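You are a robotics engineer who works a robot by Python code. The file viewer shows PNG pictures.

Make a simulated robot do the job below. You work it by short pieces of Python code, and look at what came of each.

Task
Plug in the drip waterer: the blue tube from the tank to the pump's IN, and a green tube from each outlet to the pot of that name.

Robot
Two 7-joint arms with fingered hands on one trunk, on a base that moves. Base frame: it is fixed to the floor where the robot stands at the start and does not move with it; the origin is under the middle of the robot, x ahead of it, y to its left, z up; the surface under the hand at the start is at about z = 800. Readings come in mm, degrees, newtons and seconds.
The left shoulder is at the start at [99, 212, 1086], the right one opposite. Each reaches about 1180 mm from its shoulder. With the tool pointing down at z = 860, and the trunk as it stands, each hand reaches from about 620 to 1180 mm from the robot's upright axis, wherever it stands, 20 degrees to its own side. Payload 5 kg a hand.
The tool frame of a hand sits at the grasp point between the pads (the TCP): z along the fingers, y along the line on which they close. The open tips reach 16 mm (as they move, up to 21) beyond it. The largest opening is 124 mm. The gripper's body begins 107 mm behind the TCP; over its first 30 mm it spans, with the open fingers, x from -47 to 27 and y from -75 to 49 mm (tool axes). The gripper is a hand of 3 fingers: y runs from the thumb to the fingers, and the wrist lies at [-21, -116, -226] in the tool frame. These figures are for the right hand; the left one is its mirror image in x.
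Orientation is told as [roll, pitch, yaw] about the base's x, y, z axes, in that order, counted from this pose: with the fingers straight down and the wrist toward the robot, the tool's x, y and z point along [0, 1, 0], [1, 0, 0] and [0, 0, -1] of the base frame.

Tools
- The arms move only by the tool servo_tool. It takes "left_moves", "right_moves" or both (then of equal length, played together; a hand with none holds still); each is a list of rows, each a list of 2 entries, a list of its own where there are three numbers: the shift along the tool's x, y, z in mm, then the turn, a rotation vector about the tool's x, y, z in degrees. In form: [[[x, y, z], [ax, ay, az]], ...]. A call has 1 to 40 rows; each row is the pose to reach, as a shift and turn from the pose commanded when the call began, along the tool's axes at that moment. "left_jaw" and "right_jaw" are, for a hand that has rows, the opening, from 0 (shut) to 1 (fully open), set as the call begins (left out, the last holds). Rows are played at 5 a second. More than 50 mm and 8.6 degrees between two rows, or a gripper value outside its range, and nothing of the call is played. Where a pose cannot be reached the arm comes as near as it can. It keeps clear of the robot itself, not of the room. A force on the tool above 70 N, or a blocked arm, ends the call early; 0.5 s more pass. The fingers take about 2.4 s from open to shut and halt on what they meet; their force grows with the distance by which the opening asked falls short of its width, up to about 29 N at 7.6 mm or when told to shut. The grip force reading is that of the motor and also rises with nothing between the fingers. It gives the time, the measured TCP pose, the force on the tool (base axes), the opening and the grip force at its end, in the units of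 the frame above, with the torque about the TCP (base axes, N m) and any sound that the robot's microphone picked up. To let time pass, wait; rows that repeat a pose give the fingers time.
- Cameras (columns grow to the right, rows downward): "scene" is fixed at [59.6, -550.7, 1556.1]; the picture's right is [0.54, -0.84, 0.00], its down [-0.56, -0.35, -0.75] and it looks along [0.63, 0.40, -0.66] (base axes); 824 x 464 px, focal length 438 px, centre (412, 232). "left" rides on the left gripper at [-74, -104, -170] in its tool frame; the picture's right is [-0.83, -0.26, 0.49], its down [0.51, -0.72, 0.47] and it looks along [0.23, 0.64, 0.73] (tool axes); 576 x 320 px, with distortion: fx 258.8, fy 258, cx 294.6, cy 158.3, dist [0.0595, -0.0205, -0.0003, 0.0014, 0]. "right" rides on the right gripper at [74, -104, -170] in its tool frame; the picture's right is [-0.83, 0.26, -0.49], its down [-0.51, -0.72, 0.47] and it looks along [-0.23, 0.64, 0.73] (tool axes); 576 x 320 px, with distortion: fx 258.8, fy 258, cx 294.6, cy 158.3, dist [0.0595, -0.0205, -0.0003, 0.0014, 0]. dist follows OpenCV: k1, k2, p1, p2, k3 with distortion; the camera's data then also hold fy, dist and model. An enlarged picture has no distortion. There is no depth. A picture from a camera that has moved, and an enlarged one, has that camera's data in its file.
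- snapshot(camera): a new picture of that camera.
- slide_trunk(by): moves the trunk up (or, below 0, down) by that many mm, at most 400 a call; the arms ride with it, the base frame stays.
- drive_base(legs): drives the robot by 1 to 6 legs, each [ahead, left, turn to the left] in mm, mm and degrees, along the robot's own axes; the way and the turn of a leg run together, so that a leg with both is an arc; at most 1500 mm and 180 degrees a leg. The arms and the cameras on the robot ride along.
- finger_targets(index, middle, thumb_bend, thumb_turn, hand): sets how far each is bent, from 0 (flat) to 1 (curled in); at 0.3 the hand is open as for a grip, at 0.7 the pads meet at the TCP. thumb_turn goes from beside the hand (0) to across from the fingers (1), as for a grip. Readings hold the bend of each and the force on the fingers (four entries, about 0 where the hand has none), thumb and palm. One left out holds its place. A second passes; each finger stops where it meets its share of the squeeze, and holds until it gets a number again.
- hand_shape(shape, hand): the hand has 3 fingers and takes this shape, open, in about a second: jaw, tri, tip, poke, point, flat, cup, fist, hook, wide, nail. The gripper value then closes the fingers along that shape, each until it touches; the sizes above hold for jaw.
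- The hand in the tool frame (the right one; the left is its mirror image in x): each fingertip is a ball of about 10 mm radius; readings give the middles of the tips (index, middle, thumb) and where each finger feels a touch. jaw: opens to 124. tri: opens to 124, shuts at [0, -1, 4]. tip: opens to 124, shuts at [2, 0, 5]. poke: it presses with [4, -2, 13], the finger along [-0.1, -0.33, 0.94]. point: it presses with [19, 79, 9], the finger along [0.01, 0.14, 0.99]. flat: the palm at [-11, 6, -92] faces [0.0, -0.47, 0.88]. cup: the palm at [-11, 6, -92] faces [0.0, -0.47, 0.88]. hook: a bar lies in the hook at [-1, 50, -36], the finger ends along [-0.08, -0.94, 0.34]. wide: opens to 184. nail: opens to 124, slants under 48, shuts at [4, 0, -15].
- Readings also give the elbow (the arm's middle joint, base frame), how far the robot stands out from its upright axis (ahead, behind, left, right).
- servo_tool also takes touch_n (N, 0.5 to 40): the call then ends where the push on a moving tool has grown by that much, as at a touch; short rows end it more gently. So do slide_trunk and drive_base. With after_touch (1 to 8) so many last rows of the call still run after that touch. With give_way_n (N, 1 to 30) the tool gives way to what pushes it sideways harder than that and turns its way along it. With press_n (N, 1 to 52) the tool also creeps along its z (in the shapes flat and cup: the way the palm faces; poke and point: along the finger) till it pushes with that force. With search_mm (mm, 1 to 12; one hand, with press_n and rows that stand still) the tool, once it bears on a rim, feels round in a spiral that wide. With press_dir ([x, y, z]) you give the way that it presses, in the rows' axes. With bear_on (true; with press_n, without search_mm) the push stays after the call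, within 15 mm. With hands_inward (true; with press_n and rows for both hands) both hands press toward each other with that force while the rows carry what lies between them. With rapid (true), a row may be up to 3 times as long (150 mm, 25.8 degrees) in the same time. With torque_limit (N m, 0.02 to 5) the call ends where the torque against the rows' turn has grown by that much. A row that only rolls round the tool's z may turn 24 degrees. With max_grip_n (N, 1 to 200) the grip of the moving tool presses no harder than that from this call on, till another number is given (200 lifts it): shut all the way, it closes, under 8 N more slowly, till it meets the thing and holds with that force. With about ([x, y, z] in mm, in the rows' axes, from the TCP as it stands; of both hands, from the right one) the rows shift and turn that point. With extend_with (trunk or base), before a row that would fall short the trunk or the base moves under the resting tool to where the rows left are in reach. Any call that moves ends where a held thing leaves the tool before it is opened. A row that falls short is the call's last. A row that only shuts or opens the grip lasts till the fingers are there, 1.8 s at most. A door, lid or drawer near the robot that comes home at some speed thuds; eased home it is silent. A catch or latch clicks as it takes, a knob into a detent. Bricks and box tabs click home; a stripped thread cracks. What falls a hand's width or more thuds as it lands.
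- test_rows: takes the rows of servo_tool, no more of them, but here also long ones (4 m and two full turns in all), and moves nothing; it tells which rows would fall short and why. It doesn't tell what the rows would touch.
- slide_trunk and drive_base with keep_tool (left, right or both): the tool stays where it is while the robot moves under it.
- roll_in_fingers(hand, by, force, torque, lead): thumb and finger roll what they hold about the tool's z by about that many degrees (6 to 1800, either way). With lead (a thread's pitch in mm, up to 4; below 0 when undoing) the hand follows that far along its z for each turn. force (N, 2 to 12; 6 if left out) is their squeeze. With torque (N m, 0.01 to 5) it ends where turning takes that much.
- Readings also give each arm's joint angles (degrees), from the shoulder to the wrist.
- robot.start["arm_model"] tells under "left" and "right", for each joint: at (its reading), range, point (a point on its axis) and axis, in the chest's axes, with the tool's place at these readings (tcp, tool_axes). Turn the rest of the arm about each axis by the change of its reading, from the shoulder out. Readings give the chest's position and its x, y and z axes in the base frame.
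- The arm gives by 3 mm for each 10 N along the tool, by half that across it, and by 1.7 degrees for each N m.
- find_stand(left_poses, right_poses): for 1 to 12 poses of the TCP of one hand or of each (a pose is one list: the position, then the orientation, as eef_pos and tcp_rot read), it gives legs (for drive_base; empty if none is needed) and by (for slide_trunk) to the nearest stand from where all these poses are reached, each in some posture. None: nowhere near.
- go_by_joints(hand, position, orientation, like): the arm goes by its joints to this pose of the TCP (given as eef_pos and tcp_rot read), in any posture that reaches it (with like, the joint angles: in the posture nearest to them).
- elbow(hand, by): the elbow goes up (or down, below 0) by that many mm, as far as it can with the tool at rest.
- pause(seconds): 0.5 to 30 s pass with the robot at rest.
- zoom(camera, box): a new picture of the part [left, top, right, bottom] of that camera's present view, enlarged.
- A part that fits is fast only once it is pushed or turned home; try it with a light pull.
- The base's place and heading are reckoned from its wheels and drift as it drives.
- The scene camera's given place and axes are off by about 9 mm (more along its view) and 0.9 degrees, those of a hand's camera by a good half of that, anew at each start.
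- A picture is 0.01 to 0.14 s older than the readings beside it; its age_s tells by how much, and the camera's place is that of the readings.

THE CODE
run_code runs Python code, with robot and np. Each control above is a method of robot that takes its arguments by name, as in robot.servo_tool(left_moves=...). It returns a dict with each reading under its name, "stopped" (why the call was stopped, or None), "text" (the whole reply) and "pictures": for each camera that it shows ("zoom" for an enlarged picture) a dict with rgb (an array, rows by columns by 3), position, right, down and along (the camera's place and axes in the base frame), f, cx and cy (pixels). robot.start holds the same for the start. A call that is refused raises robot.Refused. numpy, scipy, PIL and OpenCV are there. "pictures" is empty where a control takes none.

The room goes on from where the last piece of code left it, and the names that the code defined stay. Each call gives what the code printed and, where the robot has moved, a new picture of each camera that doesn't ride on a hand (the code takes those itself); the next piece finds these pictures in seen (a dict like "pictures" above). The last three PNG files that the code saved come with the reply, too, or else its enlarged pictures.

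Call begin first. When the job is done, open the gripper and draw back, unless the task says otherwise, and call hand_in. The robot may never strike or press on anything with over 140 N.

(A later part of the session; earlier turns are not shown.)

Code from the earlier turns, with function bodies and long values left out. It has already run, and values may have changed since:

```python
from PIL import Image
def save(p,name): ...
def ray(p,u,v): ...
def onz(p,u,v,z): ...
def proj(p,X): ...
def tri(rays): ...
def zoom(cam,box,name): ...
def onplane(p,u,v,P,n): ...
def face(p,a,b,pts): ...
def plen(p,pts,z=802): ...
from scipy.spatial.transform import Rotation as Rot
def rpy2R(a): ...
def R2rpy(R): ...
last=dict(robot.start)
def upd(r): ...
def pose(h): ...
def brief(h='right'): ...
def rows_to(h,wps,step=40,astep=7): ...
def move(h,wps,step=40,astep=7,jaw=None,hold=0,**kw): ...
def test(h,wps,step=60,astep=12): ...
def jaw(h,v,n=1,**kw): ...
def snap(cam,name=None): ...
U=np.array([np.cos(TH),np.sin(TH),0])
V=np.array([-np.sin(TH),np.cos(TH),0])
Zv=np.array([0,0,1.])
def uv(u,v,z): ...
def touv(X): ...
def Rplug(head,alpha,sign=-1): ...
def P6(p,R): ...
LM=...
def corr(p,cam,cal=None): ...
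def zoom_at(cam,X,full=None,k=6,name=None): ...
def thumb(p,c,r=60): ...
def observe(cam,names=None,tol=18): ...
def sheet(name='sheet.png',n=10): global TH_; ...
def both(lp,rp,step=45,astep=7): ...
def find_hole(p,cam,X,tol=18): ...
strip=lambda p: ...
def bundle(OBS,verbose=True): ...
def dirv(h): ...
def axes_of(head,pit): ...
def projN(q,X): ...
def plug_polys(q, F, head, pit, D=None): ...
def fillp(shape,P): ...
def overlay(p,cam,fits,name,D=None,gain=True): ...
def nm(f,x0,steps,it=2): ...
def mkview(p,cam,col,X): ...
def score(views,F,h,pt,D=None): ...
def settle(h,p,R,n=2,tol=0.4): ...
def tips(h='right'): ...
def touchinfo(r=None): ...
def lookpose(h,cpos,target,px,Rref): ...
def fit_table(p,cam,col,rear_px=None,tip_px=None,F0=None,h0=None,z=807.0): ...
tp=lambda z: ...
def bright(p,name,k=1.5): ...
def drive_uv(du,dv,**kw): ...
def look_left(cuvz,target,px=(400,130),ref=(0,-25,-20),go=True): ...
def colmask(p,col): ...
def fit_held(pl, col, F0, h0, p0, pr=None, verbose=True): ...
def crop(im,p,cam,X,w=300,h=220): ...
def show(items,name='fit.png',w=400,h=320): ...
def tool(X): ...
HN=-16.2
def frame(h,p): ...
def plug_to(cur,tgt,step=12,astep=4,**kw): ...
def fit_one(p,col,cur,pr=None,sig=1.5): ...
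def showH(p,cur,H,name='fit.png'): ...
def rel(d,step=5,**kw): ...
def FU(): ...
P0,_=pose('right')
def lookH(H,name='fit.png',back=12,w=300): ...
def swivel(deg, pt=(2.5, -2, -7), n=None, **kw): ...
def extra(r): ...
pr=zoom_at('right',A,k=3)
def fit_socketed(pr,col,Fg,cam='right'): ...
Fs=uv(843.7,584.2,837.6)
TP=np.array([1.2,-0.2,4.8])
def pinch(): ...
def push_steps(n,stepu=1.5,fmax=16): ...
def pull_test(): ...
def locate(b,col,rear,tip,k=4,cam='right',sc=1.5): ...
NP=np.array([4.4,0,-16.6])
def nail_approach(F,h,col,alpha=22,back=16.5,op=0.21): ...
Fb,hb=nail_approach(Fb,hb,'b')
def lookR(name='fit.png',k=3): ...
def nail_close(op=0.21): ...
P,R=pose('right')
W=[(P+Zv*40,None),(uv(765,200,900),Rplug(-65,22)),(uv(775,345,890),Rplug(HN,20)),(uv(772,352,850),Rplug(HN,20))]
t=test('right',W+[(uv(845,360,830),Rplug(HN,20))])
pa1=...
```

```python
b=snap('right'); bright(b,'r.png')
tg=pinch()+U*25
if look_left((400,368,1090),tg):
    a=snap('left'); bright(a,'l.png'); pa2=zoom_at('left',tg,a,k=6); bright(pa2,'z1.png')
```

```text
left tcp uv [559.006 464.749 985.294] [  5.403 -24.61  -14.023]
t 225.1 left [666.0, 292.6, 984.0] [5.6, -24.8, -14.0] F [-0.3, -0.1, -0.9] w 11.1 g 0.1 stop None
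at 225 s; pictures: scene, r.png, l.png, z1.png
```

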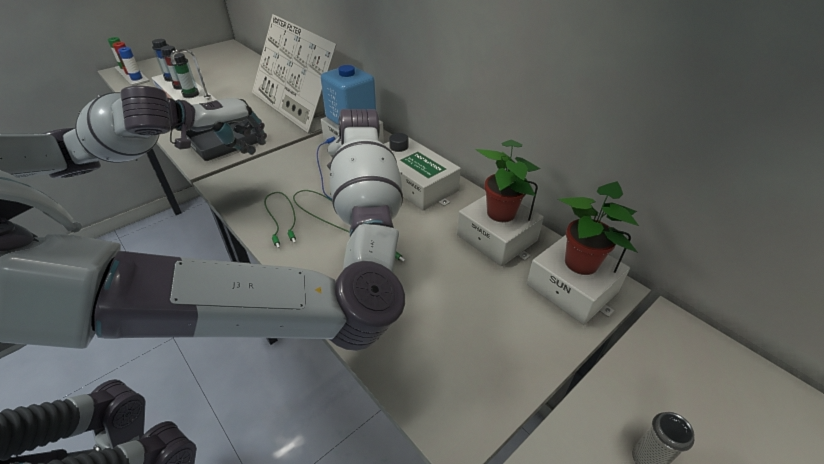

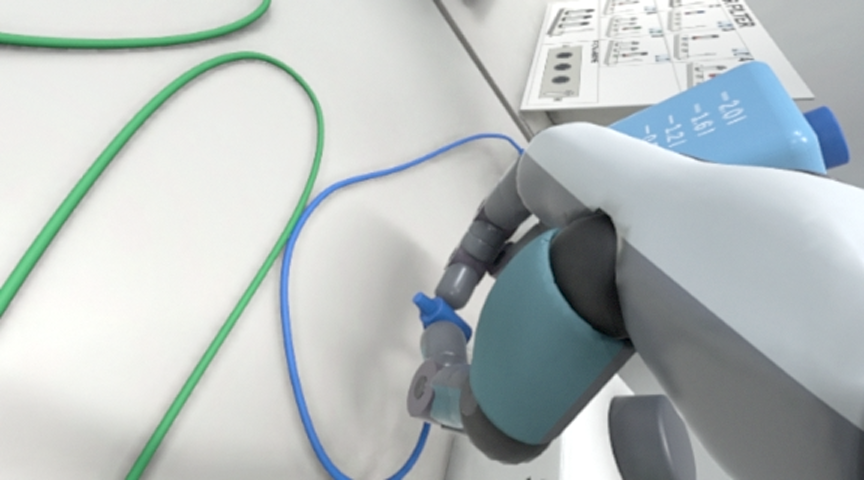

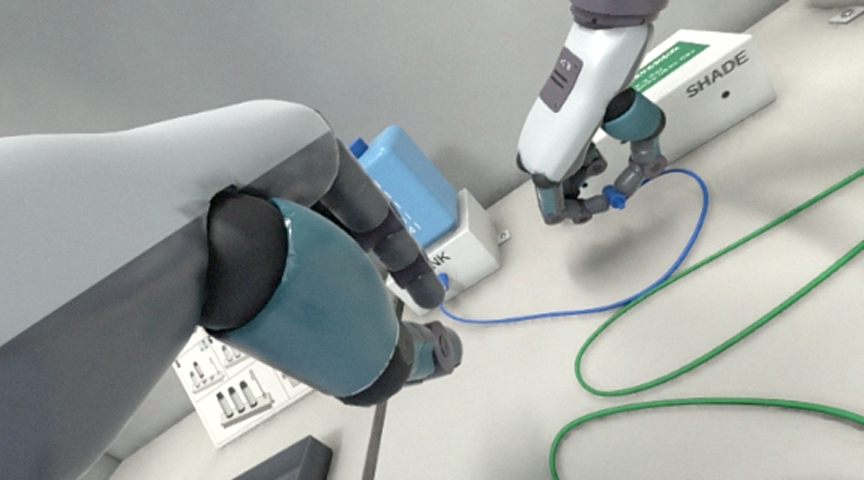

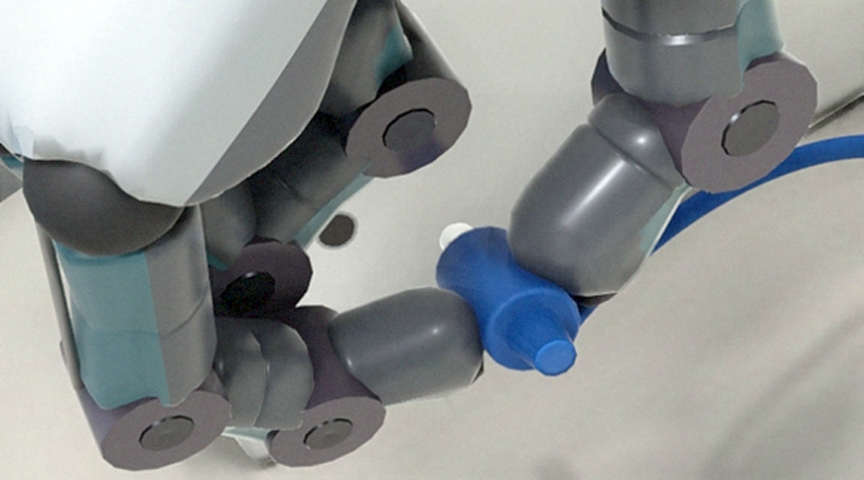

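```python
look_left((330,640,1180),uv(720,380,900),px=(420,130),ref=(0,-23,-48))
W=[(uv(700,330,950),Rplug(HN,25)),(uv(640,310,1160),Rplug(HN,40))]
t=test('right',W)
if 'every row' in t['text']:
    r=move('right',W,step=16,astep=4); touchinfo(r)
    a=snap('left'); bright(a,'l.png'); bright(snap('right'),'r.png')
```

```text
left tcp uv [ 518.651  650.872 1080.505] [  5.396 -26.433 -41.558]
t 227.1 left [680.0, 479.5, 1080.7] [4.9, -26.4, -41.5] F [0.5, 0.7, -0.2] w 11.1 g 0.0 stop None
every row is in reach
right fingertips at the last pose, as now bent (base frame): [[690.0, 135.0, 1166.0], [664.0, 128.0, 1222.0], [683.0, 107.0, 1170.0]]
t 232.0 right [700.1, 120.1, 1159.0] [-40.0, 0.1, 74.2] F [0.1, -1.0, -0.1] w 7.7 g 9.0 stop None
['right_touch: [[2.4, 4.6, -9.2], -, [2.0, -8.7, -11.3]]'] [8.4, 0.1, 0.0, 0.0, 8.1, 0.1] [[6.3, 12.6, -13.4], [-12.6, -3.2, -71.2], [2.6, -16.5, -15.9]]
at 232 s; pictures: scene, l.png, r.png
```

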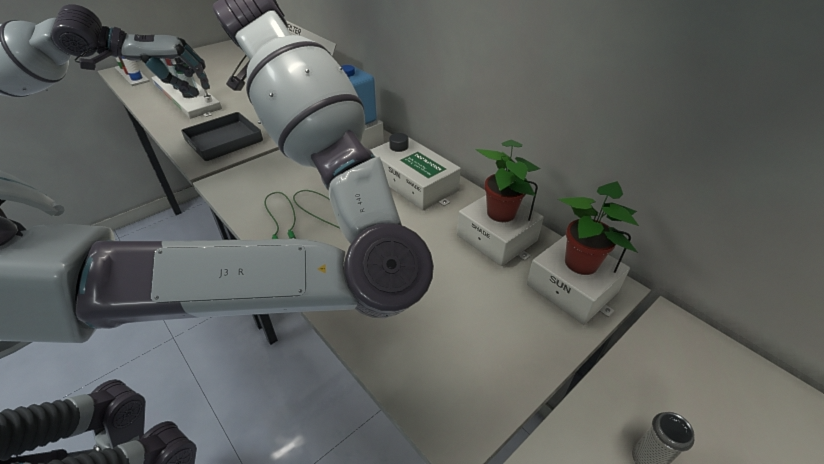

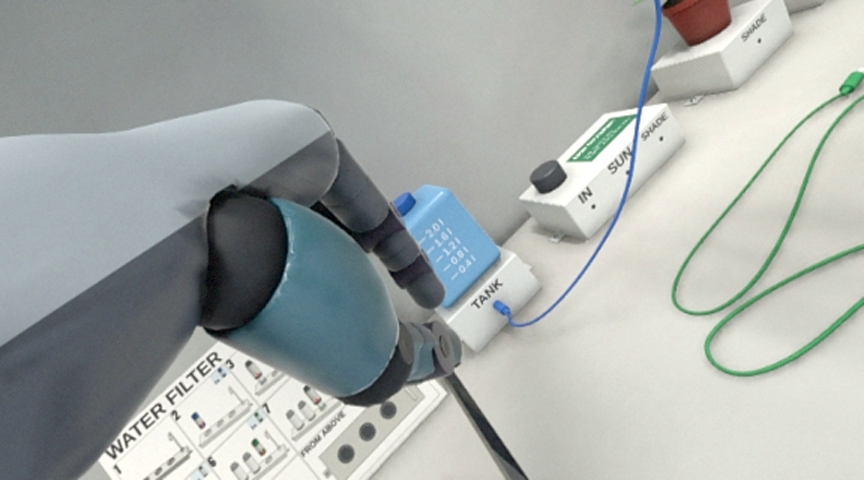

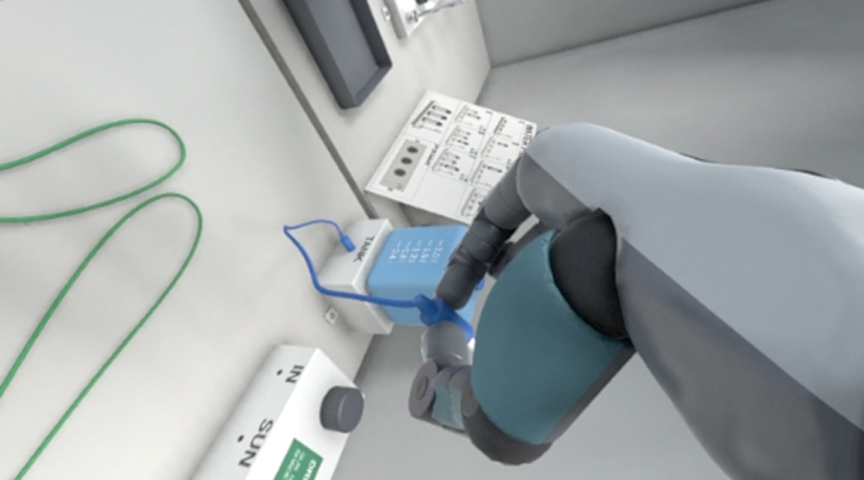

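```python
W=[(uv(580,410,1090),Rplug(HN,35)),(uv(580,410,960),Rplug(HN,25)),(uv(690,385,890),Rplug(HN,20)),(uv(772,352,850),Rplug(HN,20))]
t=test('right',W)
if 'every row' in t['text']:
    r=move('right',W,step=16,astep=4); touchinfo(r)
    a=snap('left'); bright(a,'l.png'); bright(snap('right'),'r.png')
```

```text
every row is in reach
right fingertips at the last pose, as now bent (base frame): [[833.0, 136.0, 862.0], [826.0, 123.0, 922.0], [827.0, 108.0, 865.0]]
t 239.6 right [840.5, 121.7, 850.1] [-20.2, 0.3, 73.9] F [-0.8, -0.7, -0.1] w 7.3 g 9.1 stop None
['right_touch: [[1.7, 4.9, -9.0], -, [2.6, -8.9, -10.6]]'] [7.7, 0.0, 0.1, 0.0, 7.7, 0.0] [[6.1, 12.5, -15.4], [-12.6, -3.2, -71.2], [2.6, -16.5, -15.9]]
at 240 s; pictures: scene, l.png, r.png
```

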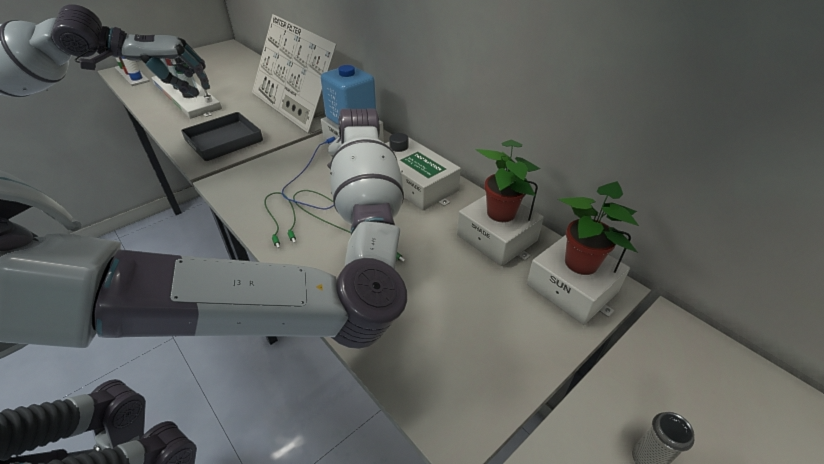

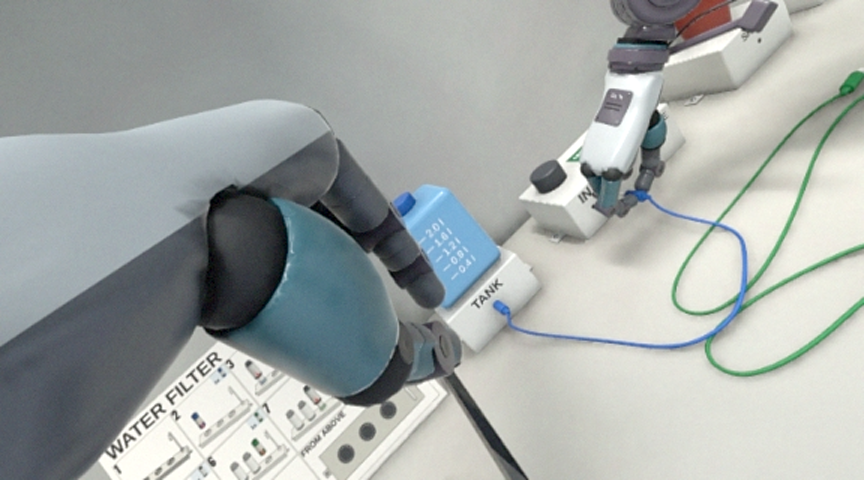

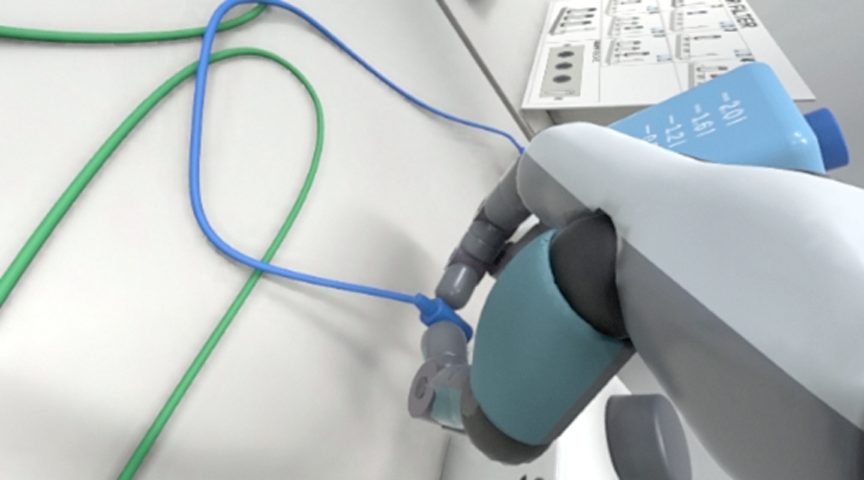

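```python
def measure(name,col,dvA=220,uA=440,zA=1150):
    global pa1,pa2,pr
    vs_=touv(LM[name])[1]; tg=pinch()+U*25
    assert look_left((uA,vs_+dvA,zA),uv(820,vs_,845),px=(400,140),ref=(0,-23,-48))
    pa1=zoom_at('left',tg,k=5)
    assert look_left((400,vs_+8,1090),tg)
    pa2=zoom_at('left',tg,k=6); pr=zoom_at('right',pinch(),k=3)
    F,h_,p_,o=fit_held([pa1,pa2],col,pinch()+U*14,HN,0,pr)
    hs=[find_hole(p,'left',LM[name],20) for p in (pa1,pa2)]; print(hs)
    ims=[crop(overlay(p,cam,[fit],None),p,cam,X,400,320) for p,cam,fit,X in [(pa1,'left',(F,h_,p_),F+U*15),(pa2,'left',(F,h_,p_),F+U*10),(pr,'right',(F+o,h_,p_),F-U*8)]]
    Image.fromarray(np.hstack(ims)).save('fit.png')
    P,R=pose('right'); print('F in tool',R.T@(F-P),'dir in tool',R.T@axes_of(h_,p_)[0])
    if None in hs: return (F,h_,p_),None,hs
    H,res=tri([ray(corr(p,'left'),*k[1]) for p,k in zip((pa1,pa2),hs)]); print('hole uv',touv(H),res,'prior',touv(LM[name]))
    o_,d_=ray(corr(pa2,'left'),*hs[1][1]); H=o_+d_*((H-o_)@d_)
    return (F,h_,p_),H,hs
cur,H,hs=measure('IN','b')
```

```text
left tcp uv [ 622.142  591.121 1039.035] [  5.572 -22.286 -42.75 ]
t 240.9 left [763.2, 394.4, 1039.5] [6.1, -22.1, -42.8] F [0.1, -1.1, 0.0] w 11.1 g 0.0 stop None
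left tcp uv [559.294 464.732 985.464] [  5.339 -24.703 -14.065]
t 242.6 left [667.6, 291.1, 986.1] [5.0, -24.9, -13.8] F [0.1, 1.1, 0.5] w 11.1 g 0.2 stop None
F uv [780.824 347.253 858.893] head -16.4 pitch 1.0 score -954 right off [-1.819  2.061 -0.187]
[(np.float64(0.8644348028801313), array([179.5, 198.5]), np.float64(46.89743573214245), np.float64(7.903307665401147)), (np.float64(2.723947404305398), array([221.289, 158.369]), np.float64(40.87246917383404), np.float64(8.278626253092694))]
F in tool [-11.256  -4.003  -5.587] dir in tool [-0.945 -0.003  0.326]
hole uv [849.833 362.456 840.195] [0.9288220742972879, 0.9288220742971339] prior [855.633 360.273 837.316]
at 243 s; pictures: scene, fit.png
```

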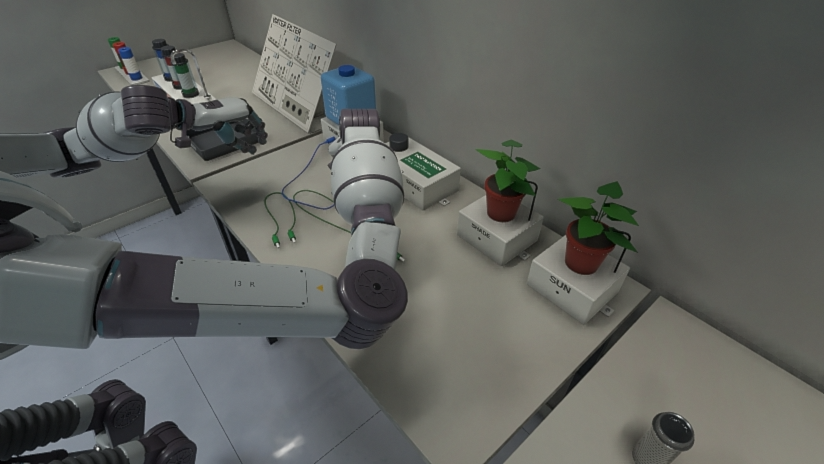

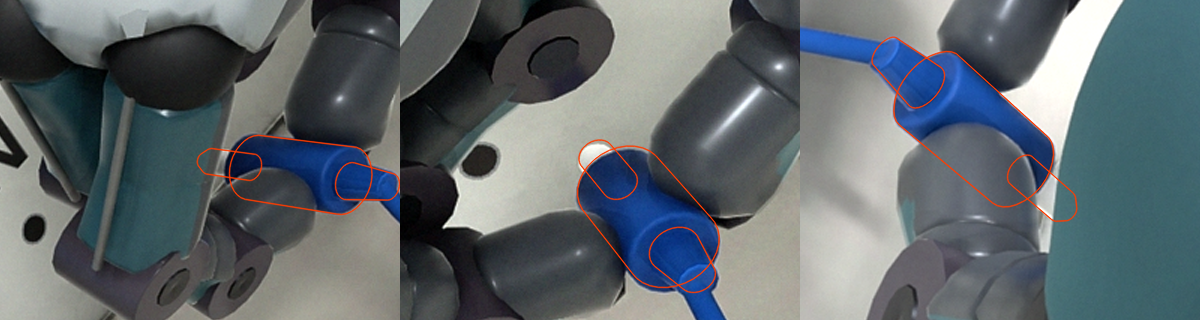

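```python
def prealign(cur,H,col):
    tgt=(H-U*24,HN,0)
    plug_to(cur,tgt,hold=1); touchinfo()
    pa3=zoom_at('left',H-U*15,k=6)
    c2=fit_one(pa3,col,tgt)
    hh=find_hole(pa3,'left',H,5); H2=H
    if hh is not None:
        H2=onplane(corr(pa3,'left'),*hh[1],H,U); print('hole now',touv(H2-H))
    showH(pa3,c2,H2)
    d=touv(H2-c2[0]); print('to go',d)
    return c2,H2,d
c2,H,d=prealign(cur,H,'b')
```

```text
t 244.0 right [888.2, 124.5, 831.5] [-19.4, 0.4, 73.8] F [-0.3, -0.1, 0.6] w 7.3 g 9.3 stop None
['right_touch: [[1.6, 5.6, -9.3], -, [3.5, -8.2, -11.1]]'] [7.8, 0.0, 0.0, 0.0, 7.7, 0.1] [[6.1, 12.5, -15.4], [-12.6, -3.2, -71.2], [2.6, -16.5, -15.9]]
F uv [825.146 363.352 838.952] shift [-0.265  0.598 -0.471] head -16.3 pitch 2.6 score -358
hole now [-0.     0.128  0.045]
to go [24.265 -0.47   0.516]
at 244 s; pictures: scene, fit.png
```

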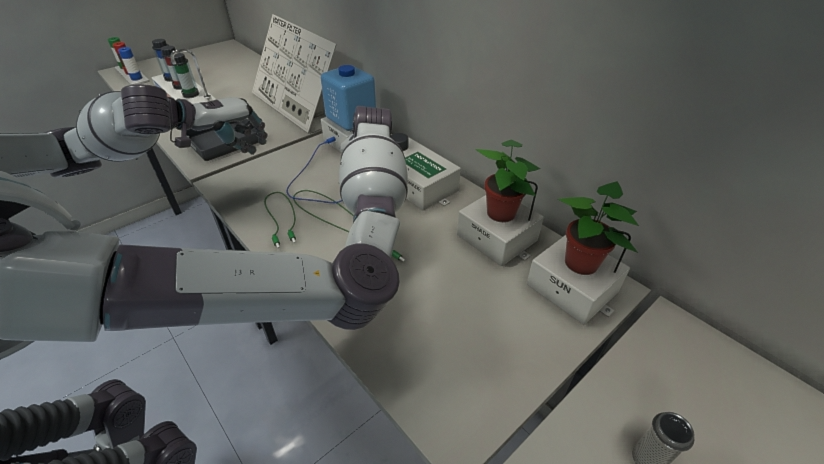

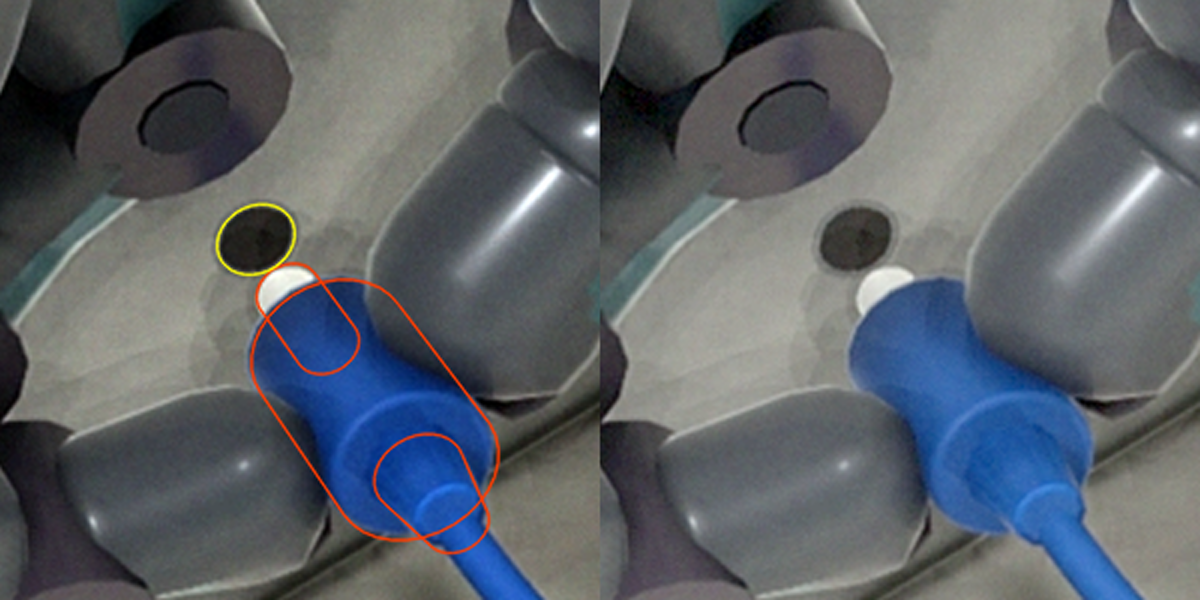

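```python
def enter(d,H,depth=14):
    global P0
    P0,_=pose('right')
    rel(V*d[1]+Zv*d[2]*0.5+U*5)
    r=rel(U*depth,step=1,touch_n=3.5,max_grip_n=14); touchinfo(); 
    r=jaw('right',0.0,3); print('moved',touv(pose('right')[0]-P0),FU()); touchinfo()
    return lookH(H)
pa4=enter(d,H)
```

```text
t 244.7 right [892.3, 122.6, 832.0] [-19.0, 0.1, 73.9] F [-0.6, 0.6, 0.1] w 7.3 g 9.2 stop None
t 248.0 right [900.3, 118.7, 831.5] [-19.0, 0.1, 73.8] F [0.9, -0.6, -0.1] w 7.1 g 13.0 stop stopped in row 14 (right hand): the force on the tool changed by as much as was asked; the commanded pose now lies on the row's line, as far along as the tool got
['right_touch: [[1.3, 5.6, -8.3], -, [1.8, -8.9, -9.5]]'] [10.3, 0.0, 0.0, 0.0, 10.8, 0.1] [[6.1, 12.5, -15.4], [-12.6, -3.2, -71.2], [4.6, -16.2, -16.6]]
t 248.6 right [900.0, 119.1, 831.5] [-19.1, 0.0, 74.0] F [-0.9, -0.5, -0.5] w 7.1 g 5.6 stop None
moved [12.838 -1.893  0.   ] [-0.667 -0.392 -0.15 ]
['right_touch: [[3.6, 5.8, -10.0], -, [3.1, -9.2, -11.4]]'] [6.1, 0.1, 0.0, 0.1, 6.4, 0.1] [[6.1, 12.5, -15.4], [-12.6, -3.2, -71.2], [2.7, -16.4, -15.6]]
at 249 s; pictures: scene, fit.png
```

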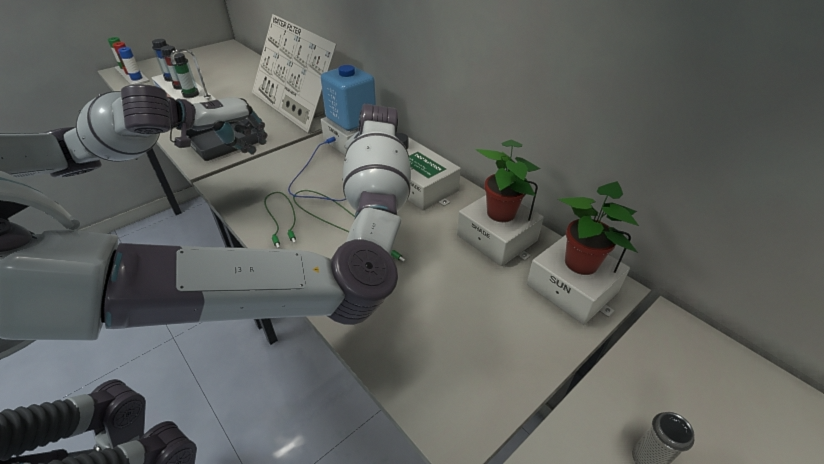

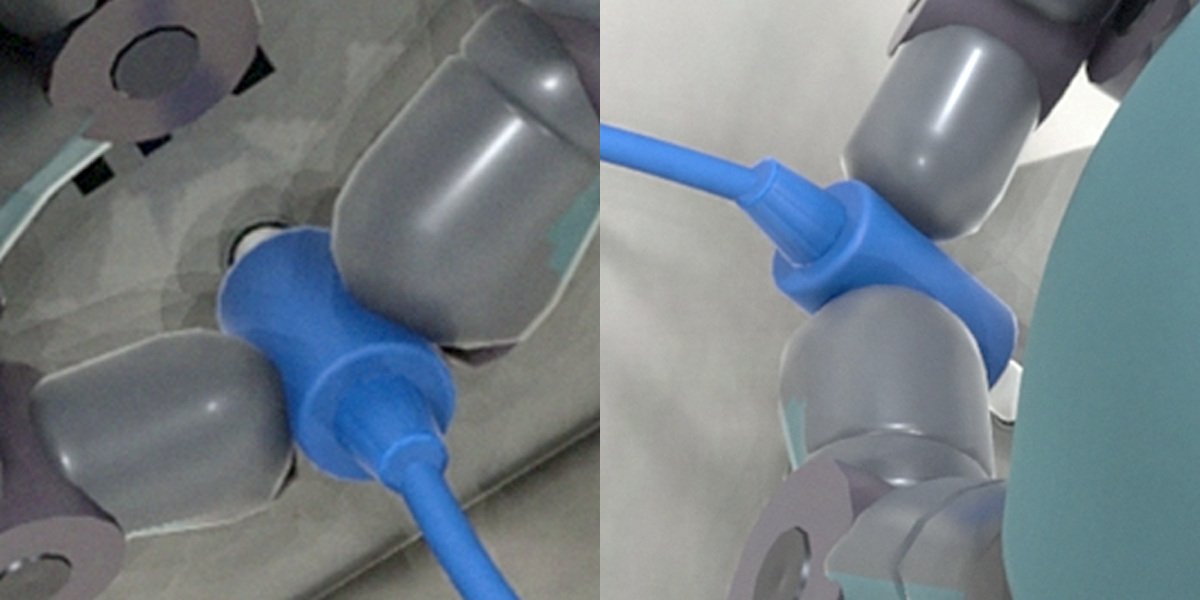

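```python
def gap(H,col,p=None):
    p=p or zoom_at('left',H-U*12,k=6); vs=[mkview(p,'left',col,H)]
    x,s=nm(lambda x:score(vs,H+U*x[0]+V*x[1],HN+x[2],x[3])+0.3*(x[2]**2+x[3]**2),[-6,0,0,0],[3,2,3,3],2); print('gap',x.round(1),round(s)); return -x[0]
def deeper(H,col,n=5,fmax=5.0):
    for i in range(n):
        push_steps(1,1.3); g=gap(H,col)
        if FU()[0]<-fmax or last['right_finger forces'][1]>0.7 or g<5.5: break
gap(H,'b'); deeper(H,'b'); pa4=lookH(H)
```

```text
gap [-10.3   0.3  -0.1   3.6] -374
cmd 1.3 moved [1.8 0.5 0.4] F [-3.6 -0.3 -0.7] w 7.0 g 13.6 ['right_touch: [[2.6, 5.2, -8.7], -, [2.1, -8.2, -9.5]]'] []
gap [-9.4  0.4 -0.8  3.1] -368
cmd 1.3 moved [ 0.8  0.  -0.7] F [-2.9 -0.2 -0.1] w 7.1 g 14.1 ['right_touch: [[1.8, 4.6, -8.9], -, [1.5, -8.8, -9.3]]'] []
gap [-7.7 -0.2  0.4  3.1] -367
cmd 1.3 moved [ 1.6 -0.2  0.1] F [-2.8 -1.3 -0.4] w 7.1 g 14.1 ['right_touch: [[1.7, 4.9, -8.9], [-27.5, 28.4, -33.2], [1.3, -8.7, -7.3]]'] []
gap [-6.7  0.2 -0.2  3. ] -365
cmd 1.3 moved [1.  0.1 1.6] F [-4.8 -1.9 -0.3] w 6.9 g 14.0 ['right_touch: [[3.1, 5.0, -9.2], [-26.2, 28.7, -34.1], [1.4, -8.9, -8.0]]'] []
gap [-5.2 -0.8 -0.7  3.1] -363
at 253 s; pictures: scene, fit.png
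```

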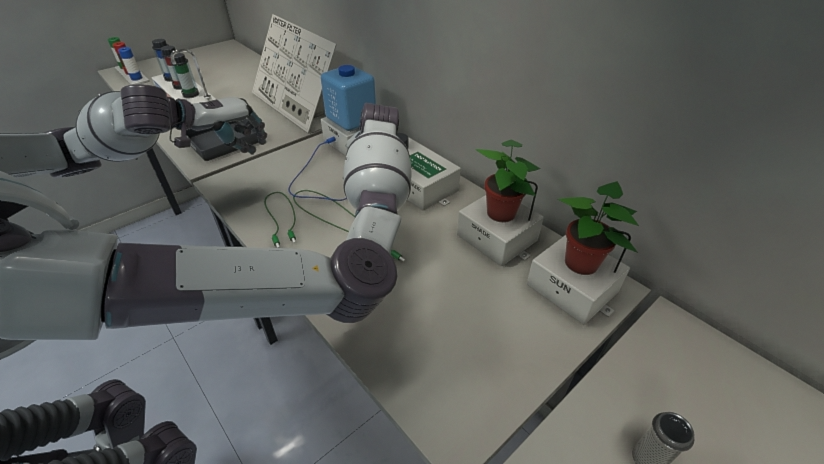

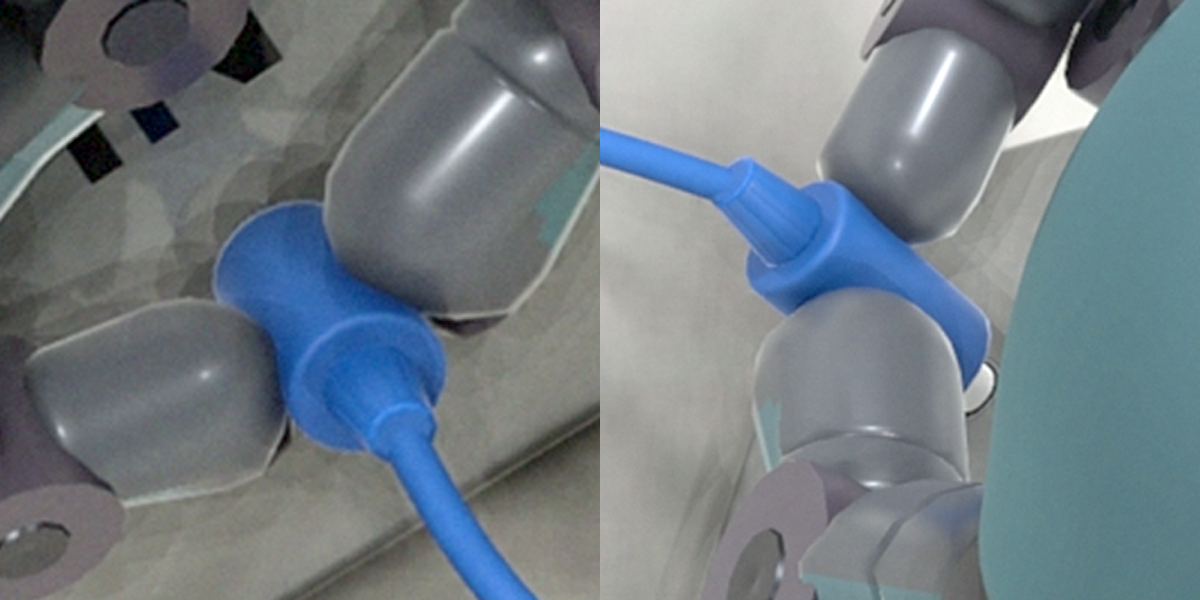

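```python
import re
def contacts():
    l=[l for l in last['text'].split('\n') if l.startswith('right_touch')][0]
    return [np.array(eval(m)) for m in re.findall(r'\[[-\d\., ]+\]',l)]
def regrasp(H,col,alpha=25):
    global Fs
    r=rel(-U*0.8,hold=2); touchinfo()
    cs=contacts(); P,R=pose('right'); A=P+R@((cs[0]+cs[-1])/2)-Zv*0.8; print('axis pt',touv(A))
    r=jaw('right',0.18,6); extra(r); g=gap(H,col)
    pr=zoom_at('right',A,k=3); Fs,_,_=fit_socketed(pr,col,A+U*16)
    Fs=Fs+V*0.5*((A-Fs)@V)
    P,R=pose('right')
    move('right',[(P-R[:,2]*45,None)],step=15)
    upd(robot.hand_shape(shape='tip',hand='right')); jaw('right',0.22,3,max_grip_n=200)
    Rg=Rplug(HN,alpha); G=Fs-U*15.5-Zv*1.5
    move('right',[(G-Rg@TP-Rg[:,2]*15,Rg)],step=10)
    r=move('right',[(G-Rg@TP,Rg)],step=3,touch_n=3); touchinfo(); print(np.array([touv(t) for t in tips()]))
    if r['stopped']: return lookH(H,w=360)
    r=jaw('right',0.0,8,max_grip_n=6); touchinfo(); print(FU()); gap(H,col)
    return lookH(H,w=360)
pa4=regrasp(H,'b')
```

```text
t 253.7 right [905.0, 117.8, 832.9] [-19.1, 0.0, 73.9] F [-2.0, 0.5, -1.3] w 6.9 g 14.0 stop None
['right_touch: [[1.9, 5.2, -8.5], [-25.3, 28.2, -34.0], [1.5, -8.7, -8.7]]'] [11.7, 1.0, 0.0, 0.1, 12.2, 0.1] [[6.1, 12.5, -15.4], [-12.6, -3.2, -71.2], [4.2, -17.7, -15.4]]
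axis pt [831.783 363.852 839.67 ]
t 256.3 right [905.5, 117.7, 833.1] [-19.2, 0.1, 74.0] F [-1.1, 1.9, 0.0] w 23.1 g 0.1 stop None
[]
gap [-5.2 -1.2 -0.1  2.9] -392
F uv [840.308 361.219 839.67 ] [-7.475 -2.633 -0.203  1.751] -379.60148778800584
t 257.4 right [893.4, 121.3, 874.5] [-19.0, 0.0, 73.7] F [0.0, 0.7, 0.4] w 23.1 g 0.0 stop None
t 260.9 right [893.5, 121.3, 874.3] [-19.1, -0.1, 73.9] F [-1.0, 0.4, 0.6] w 29.0 g 0.0 stop None
t 261.7 right [884.3, 120.8, 856.4] [-24.9, 0.3, 73.8] F [-0.2, 0.3, 0.1] w 29.4 g 0.1 stop None
t 263.4 right [891.6, 117.5, 843.7] [-25.0, -0.2, 73.8] F [0.1, -0.3, -0.3] w 29.4 g 0.0 stop None
[] [0.0, 0.1, 0.0, 0.1, 0.0, 0.1] [[1.0, 23.7, 4.0], [-13.0, -4.8, -57.4], [-0.3, -24.0, 2.4]]
[[824.201 385.297 839.735]
 [810.94  356.582 901.199]
 [824.703 337.59  841.568]]
t 266.1 right [891.7, 117.6, 843.8] [-25.2, -0.3, 73.7] F [0.8, 0.1, 0.2] w 12.4 g 5.9 stop None
['right_touch: [[2.5, 8.9, 4.0], -, [1.0, -7.1, 4.3]]'] [5.0, 0.0, 0.1, 0.1, 4.9, 0.1] [[3.4, 15.1, 4.9], [-13.3, -3.0, -70.5], [0.1, -15.6, 2.7]]
[0.257 0.262 0.13 ]
gap [-5.1 -1.7  0.9  3.5] -402
at 266 s; pictures: scene, fit.png
```

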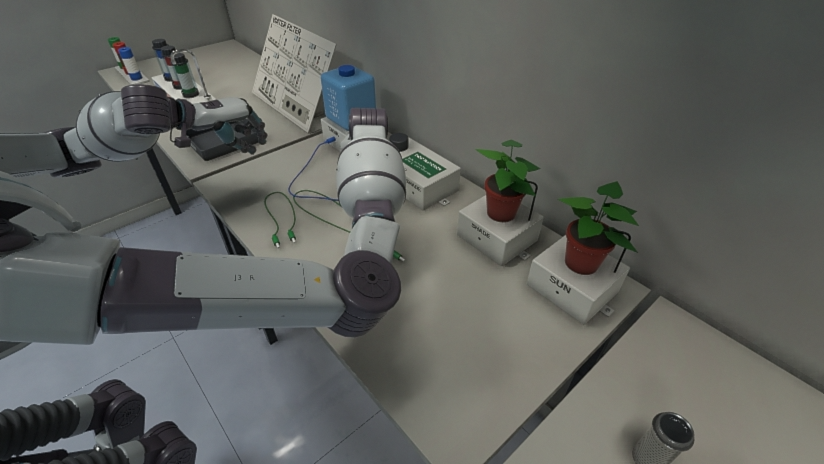

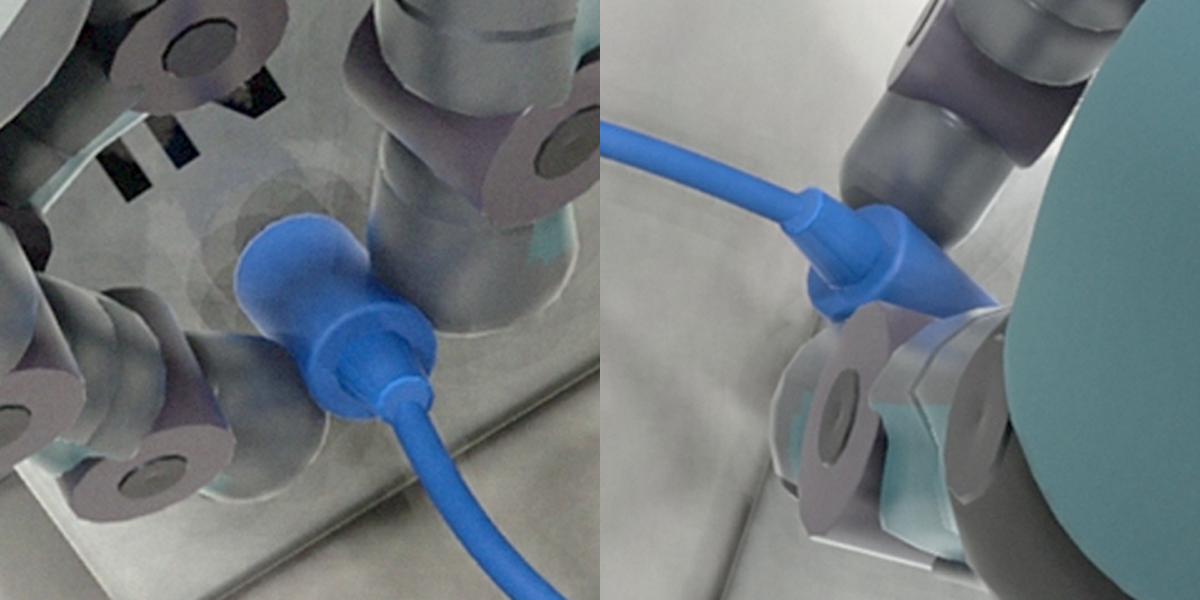

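```python
def push_steps(n,stepu=1.5,fmax=16):
    P1,_=pose('right'); tot=0; snapd=False
    for i in range(n):
        f=FU(); lat=V*np.clip(f[1]*0.2,-0.6,0.6)*(abs(f[1])>0.8)+Zv*np.clip(f[2]*0.2,-0.6,0.6)*(abs(f[2])>0.8)
        P,R=pose('right'); rows=rows_to('right',[(P+U*stepu+lat,None)],0.8); rows+=[rows[-1]]*3
        r=upd(robot.servo_tool(right_moves=rows)); tot+=stepu
        ex=[l for l in r['text'].split('\n') if not l.startswith(('left','right','chest','trunk','robot x','stands','clock'))]
        tl=[l for l in r['text'].split('\n') if l.startswith('right_touch')]
        snapd|='snap' in r['text']
        print('cmd %.1f'%tot,'moved',touv(pose('right')[0]-P1).round(1),'F',FU().round(1),'w',last['right_width'],'g',last['right_gripper_force'],tl,ex)
        if FU()[0]<-(fmax-3*snapd) or r['stopped']: break
    return snapd
def pull_test():
    P1,_=pose('right')
    for i in range(12):
        f=FU()
        if f[0]>2.8: break
        d=np.clip((3.5-f[0])*0.3,0.7,2.5)
        P,R=pose('right'); rows=rows_to('right',[(P-U*d,None)],1.0); rows+=[rows[-1]]*3
        r=upd(robot.servo_tool(right_moves=rows)); print('pull moved',touv(pose('right')[0]-P1).round(1),'F',FU().round(1)); 
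        if 'heard' in r['text']: extra(r)
    rel(U*2.5,hold=2); print(FU())
def home(H,col):
    r=jaw('right',0.0,6,max_grip_n=30); touchinfo(); print(FU())
    ok=push_steps(12,1.5,17); gap(H,col)
    if ok:
        pull_test(); r=jaw('right',0.25,6); extra(r); gap(H,col)
    return ok,lookH(H,w=360)
ok,pa4=home(H,'b'); print(ok)
```

```text
t 267.4 right [891.5, 117.4, 843.8] [-25.2, -0.3, 73.7] F [-0.8, -1.0, 0.8] w 9.2 g 29.1 stop None
['right_touch: [[1.8, 7.5, 4.9], -, [0.2, -6.6, 3.7]]'] [25.8, 0.0, 0.0, 0.0, 26.5, 0.1] [[2.5, 13.7, 5.6], [-13.3, -3.0, -70.5], [-0.1, -13.2, 3.0]]
[ 0.197 -0.213  0.39 ]
cmd 1.5 moved [0.3 0.3 0.2] F [-3.3 -1.7  0.1] w 9.2 g 28.9 ['right_touch: [[2.3, 8.0, 4.3], -, [0.7, -7.4, 3.7]]'] []
cmd 3.0 moved [1.8 0.9 0.8] F [-5.  -1.6  0.1] w 9.2 g 29.0 ['right_touch: [[2.2, 8.4, 3.4], -, [1.3, -7.1, 4.1]]'] []
cmd 4.5 moved [3.  1.3 0.8] F [-7.8 -0.9  0.1] w 9.2 g 29.0 ['right_touch: [[2.0, 8.3, 3.2], -, [0.8, -7.0, 4.0]]'] []
cmd 6.0 moved [ 2.4  1.3 -0.3] F [-9.9 -0.4  0.4] w 9.2 g 28.8 ['right_touch: [[2.1, 7.9, 3.7], -, [1.7, -7.3, 4.0]]'] []
cmd 7.5 moved [4.3 2.2 0.4] F [-10.7  -0.4   0.4] w 9.2 g 29.3 ['right_touch: [[2.7, 8.4, 4.0], -, [1.5, -7.0, 3.5]]'] []
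cmd 9.0 moved [6.5 1.8 0.5] F [-9.8  0.4  1.2] w 9.2 g 29.4 ['right_touch: [[2.8, 8.1, 4.0], -, [0.9, -7.2, 4.8]]'] []
cmd 10.5 moved [7.2 1.3 2.5] F [-9.4  0.3  0.3] w 9.2 g 28.8 ['right_touch: [[2.7, 8.2, 4.1], -, [1.1, -7.0, 3.8]]'] ['heard: snap']
cmd 12.0 moved [7.5 0.9 0.3] F [-11.1  -0.2   0.4] w 9.2 g 28.9 ['right_touch: [[2.6, 7.6, 3.6], -, [1.1, -7.3, 4.3]]'] []
cmd 13.5 moved [7.8 1.  0.4] F [-14.2  -0.4   1. ] w 9.3 g 28.9 ['right_touch: [[2.1, 7.9, 3.8], -, [0.9, -7.2, 4.6]]'] []
gap [ 3.4 -0.5 -0.3  3.7] -382
pull moved [-0.4 -0.   0. ] F [-10.2  -0.2   1.7]
pull moved [-0.3  0.  -0.3] F [-4.5  1.1 -0.1]
pull moved [-0.7 -0.1 -0.5] F [-0.4  0.7 -0. ]
pull moved [-0.5  0.1  0.1] F [ 2.9  0.6 -0.1]
t 283.0 right [899.2, 116.4, 844.4] [-25.1, -0.2, 73.9] F [-2.9, 0.6, 0.0] w 8.9 g 29.2 stop None
[-2.762 -0.063  0.19 ]
t 285.4 right [900.0, 115.2, 846.1] [-25.1, -0.2, 73.9] F [-0.5, 1.5, 0.0] w 32.5 g 0.1 stop None
[]
gap [1.  0.4 1.4 2.5] -379
True
at 285 s; pictures: scene, fit.png
```

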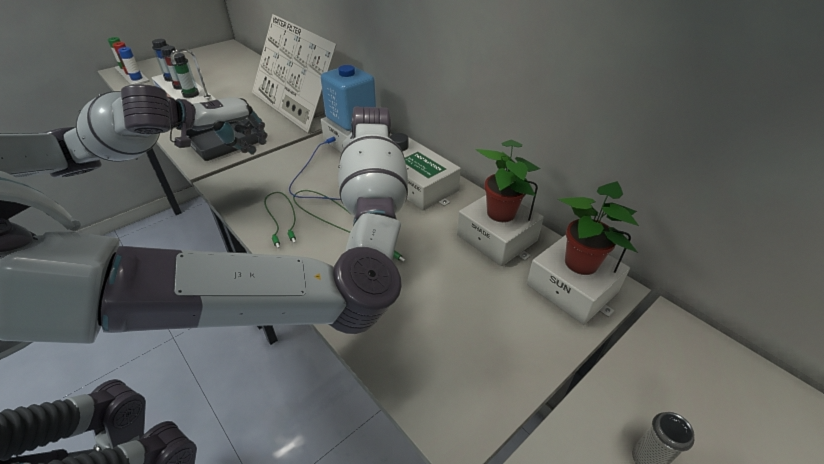

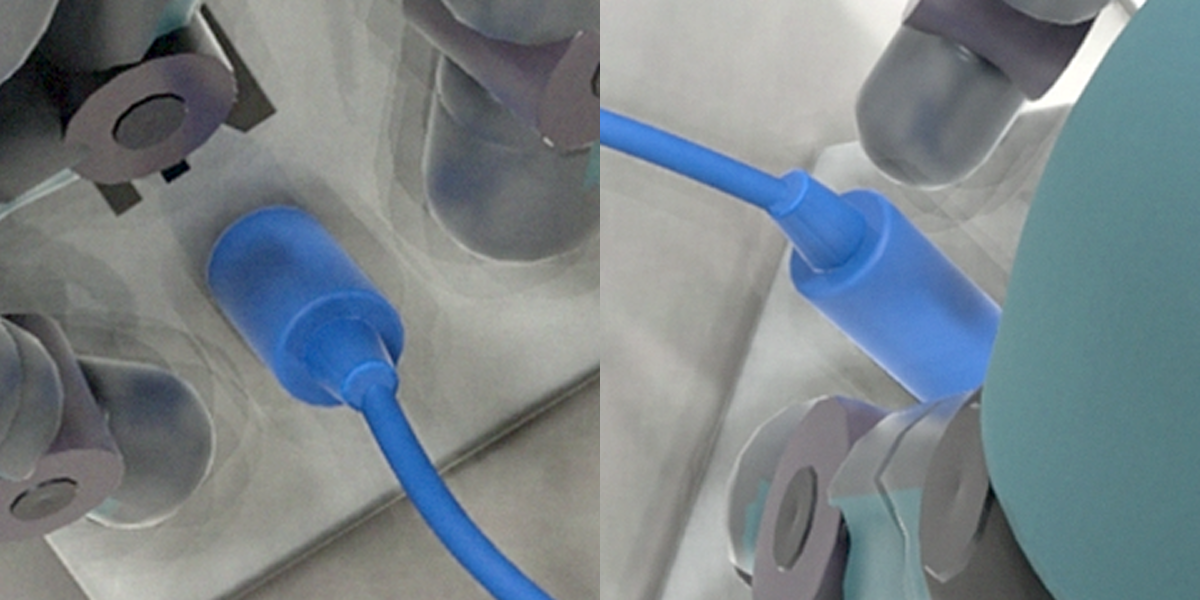

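```python
P,R=pose('right')
move('right',[(P-R[:,2]*50,None),(uv(730,300,950),Rplug(-50,20)),(uv(660,20,890),Rplug(-101,20))],step=25,astep=6)
b=snap('right'); bright(b,'r.png'); bright(snap('left'),'l.png');
```

```text
t 290.0 right [638.0, -163.7, 888.6] [-20.3, -0.2, -10.9] F [0.0, 0.2, 0.1] w 32.5 g 0.1 stop None
at 290 s; pictures: scene, r.png, l.png
```

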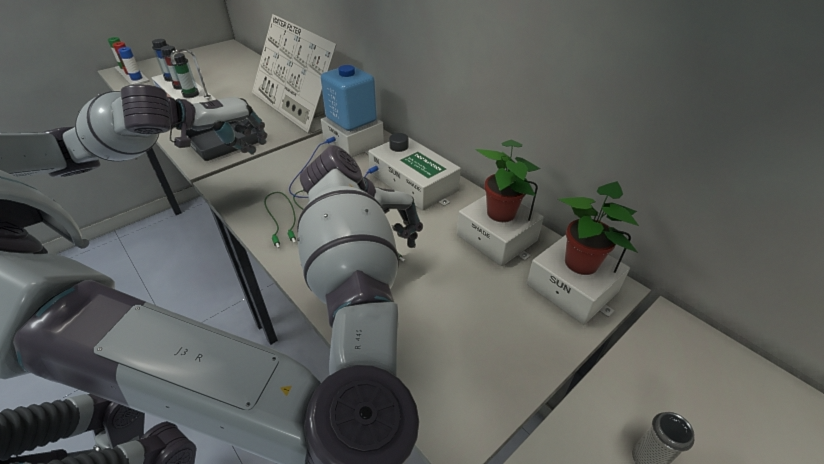

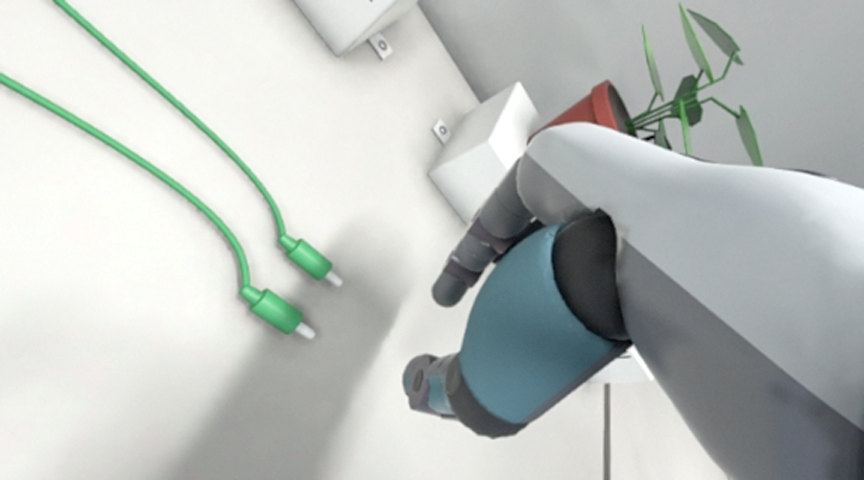

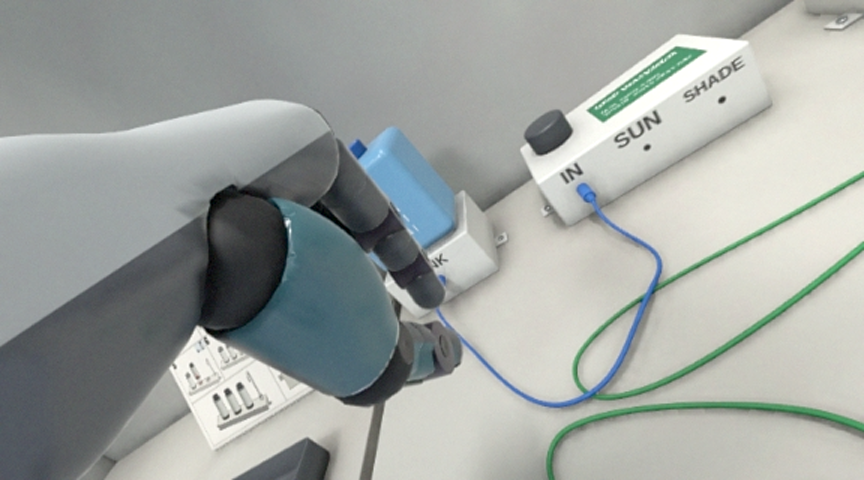

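```python
Fg1,hg1,p1=locate(b,'g',(245,291),(314,336))
Fg2,hg2,p2=locate(b,'g',(283,239),(341,284))
def tip_grab(F,h,col,alpha=10,back=13,op=0.165):
    if last['right_shape']!='tip': upd(robot.hand_shape(shape='tip',hand='right'))
    jaw('right',op,3,max_grip_n=200)
    Rg=Rplug(h,alpha); G=F-dirv(h)*back
    tp=lambda G,z,Rg:np.array([G[0],G[1],z])-Rg@TP
    move('right',[(tp(G+dirv(h)*30,870,Rg),Rg),(tp(G+dirv(h)*30,845,Rg),Rg)],step=25,astep=6,hold=1)
    pz=zoom_at('right',G,k=3); F,h,s=fit_table(pz,'right',col,F0=F,h0=h); print('F uv',touv(F),'head %.1f score %.0f'%(h,s))
    Rg=Rplug(h,alpha); Rg=Rot.from_rotvec(dirv(h)*np.radians(3)).as_matrix()@Rg; G=F-dirv(h)*back
    move('right',[(tp(G,835,Rg),Rg),(tp(G,820,Rg),Rg)],step=10)
    r=rel(-Zv*14,step=1.5,touch_n=2.5); touchinfo(); print(np.array([touv(t) for t in tips()]))
    p2=zoom_at('right',G,k=3); show([(pz,'right',(F,h,0)),(p2,'right',(F,h,0))],w=560,h=440)
    return F,h
Fg1,hg1=tip_grab(Fg1,hg1,'g')
```

```text
F uv [645.256  60.412 807.   ] head -101.3 score -538
F uv [683.918  64.366 807.   ] head -101.9 score -511
t 291.3 right [638.1, -163.9, 888.7] [-20.3, -0.2, -10.8] F [0.9, -1.2, -1.0] w 21.4 g 0.0 stop None
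t 292.6 right [634.2, -137.7, 850.2] [-9.7, 0.1, -11.5] F [-0.8, 0.5, -0.4] w 20.2 g 0.0 stop None
F uv [644.978  59.838 807.   ] head -101.3 score -502
t 294.0 right [638.7, -111.3, 824.8] [-10.3, -2.7, -11.4] F [0.5, -0.2, -0.7] w 20.2 g 0.0 stop None
t 295.9 right [638.0, -110.7, 817.6] [-10.3, -2.6, -11.5] F [-0.1, 0.2, 1.2] w 19.9 g 0.0 stop stopped in row 7 (right hand): the force on the tool changed by as much as was asked; the commanded pose now lies on the row's line, as far along as the tool got
['right_touch: [-, -, [5.2, -24.7, 16.8]]'] [0.0, 0.0, 0.1, 0.0, 1.2, 0.0] [[2.6, 19.9, 5.1], [-11.9, -3.7, -57.2], [-1.0, -21.1, 3.8]]
[[663.477  74.982 813.026]
 [637.349  69.696 875.778]
 [622.842  68.32  813.087]]
at 296 s; pictures: scene, fit.png
```

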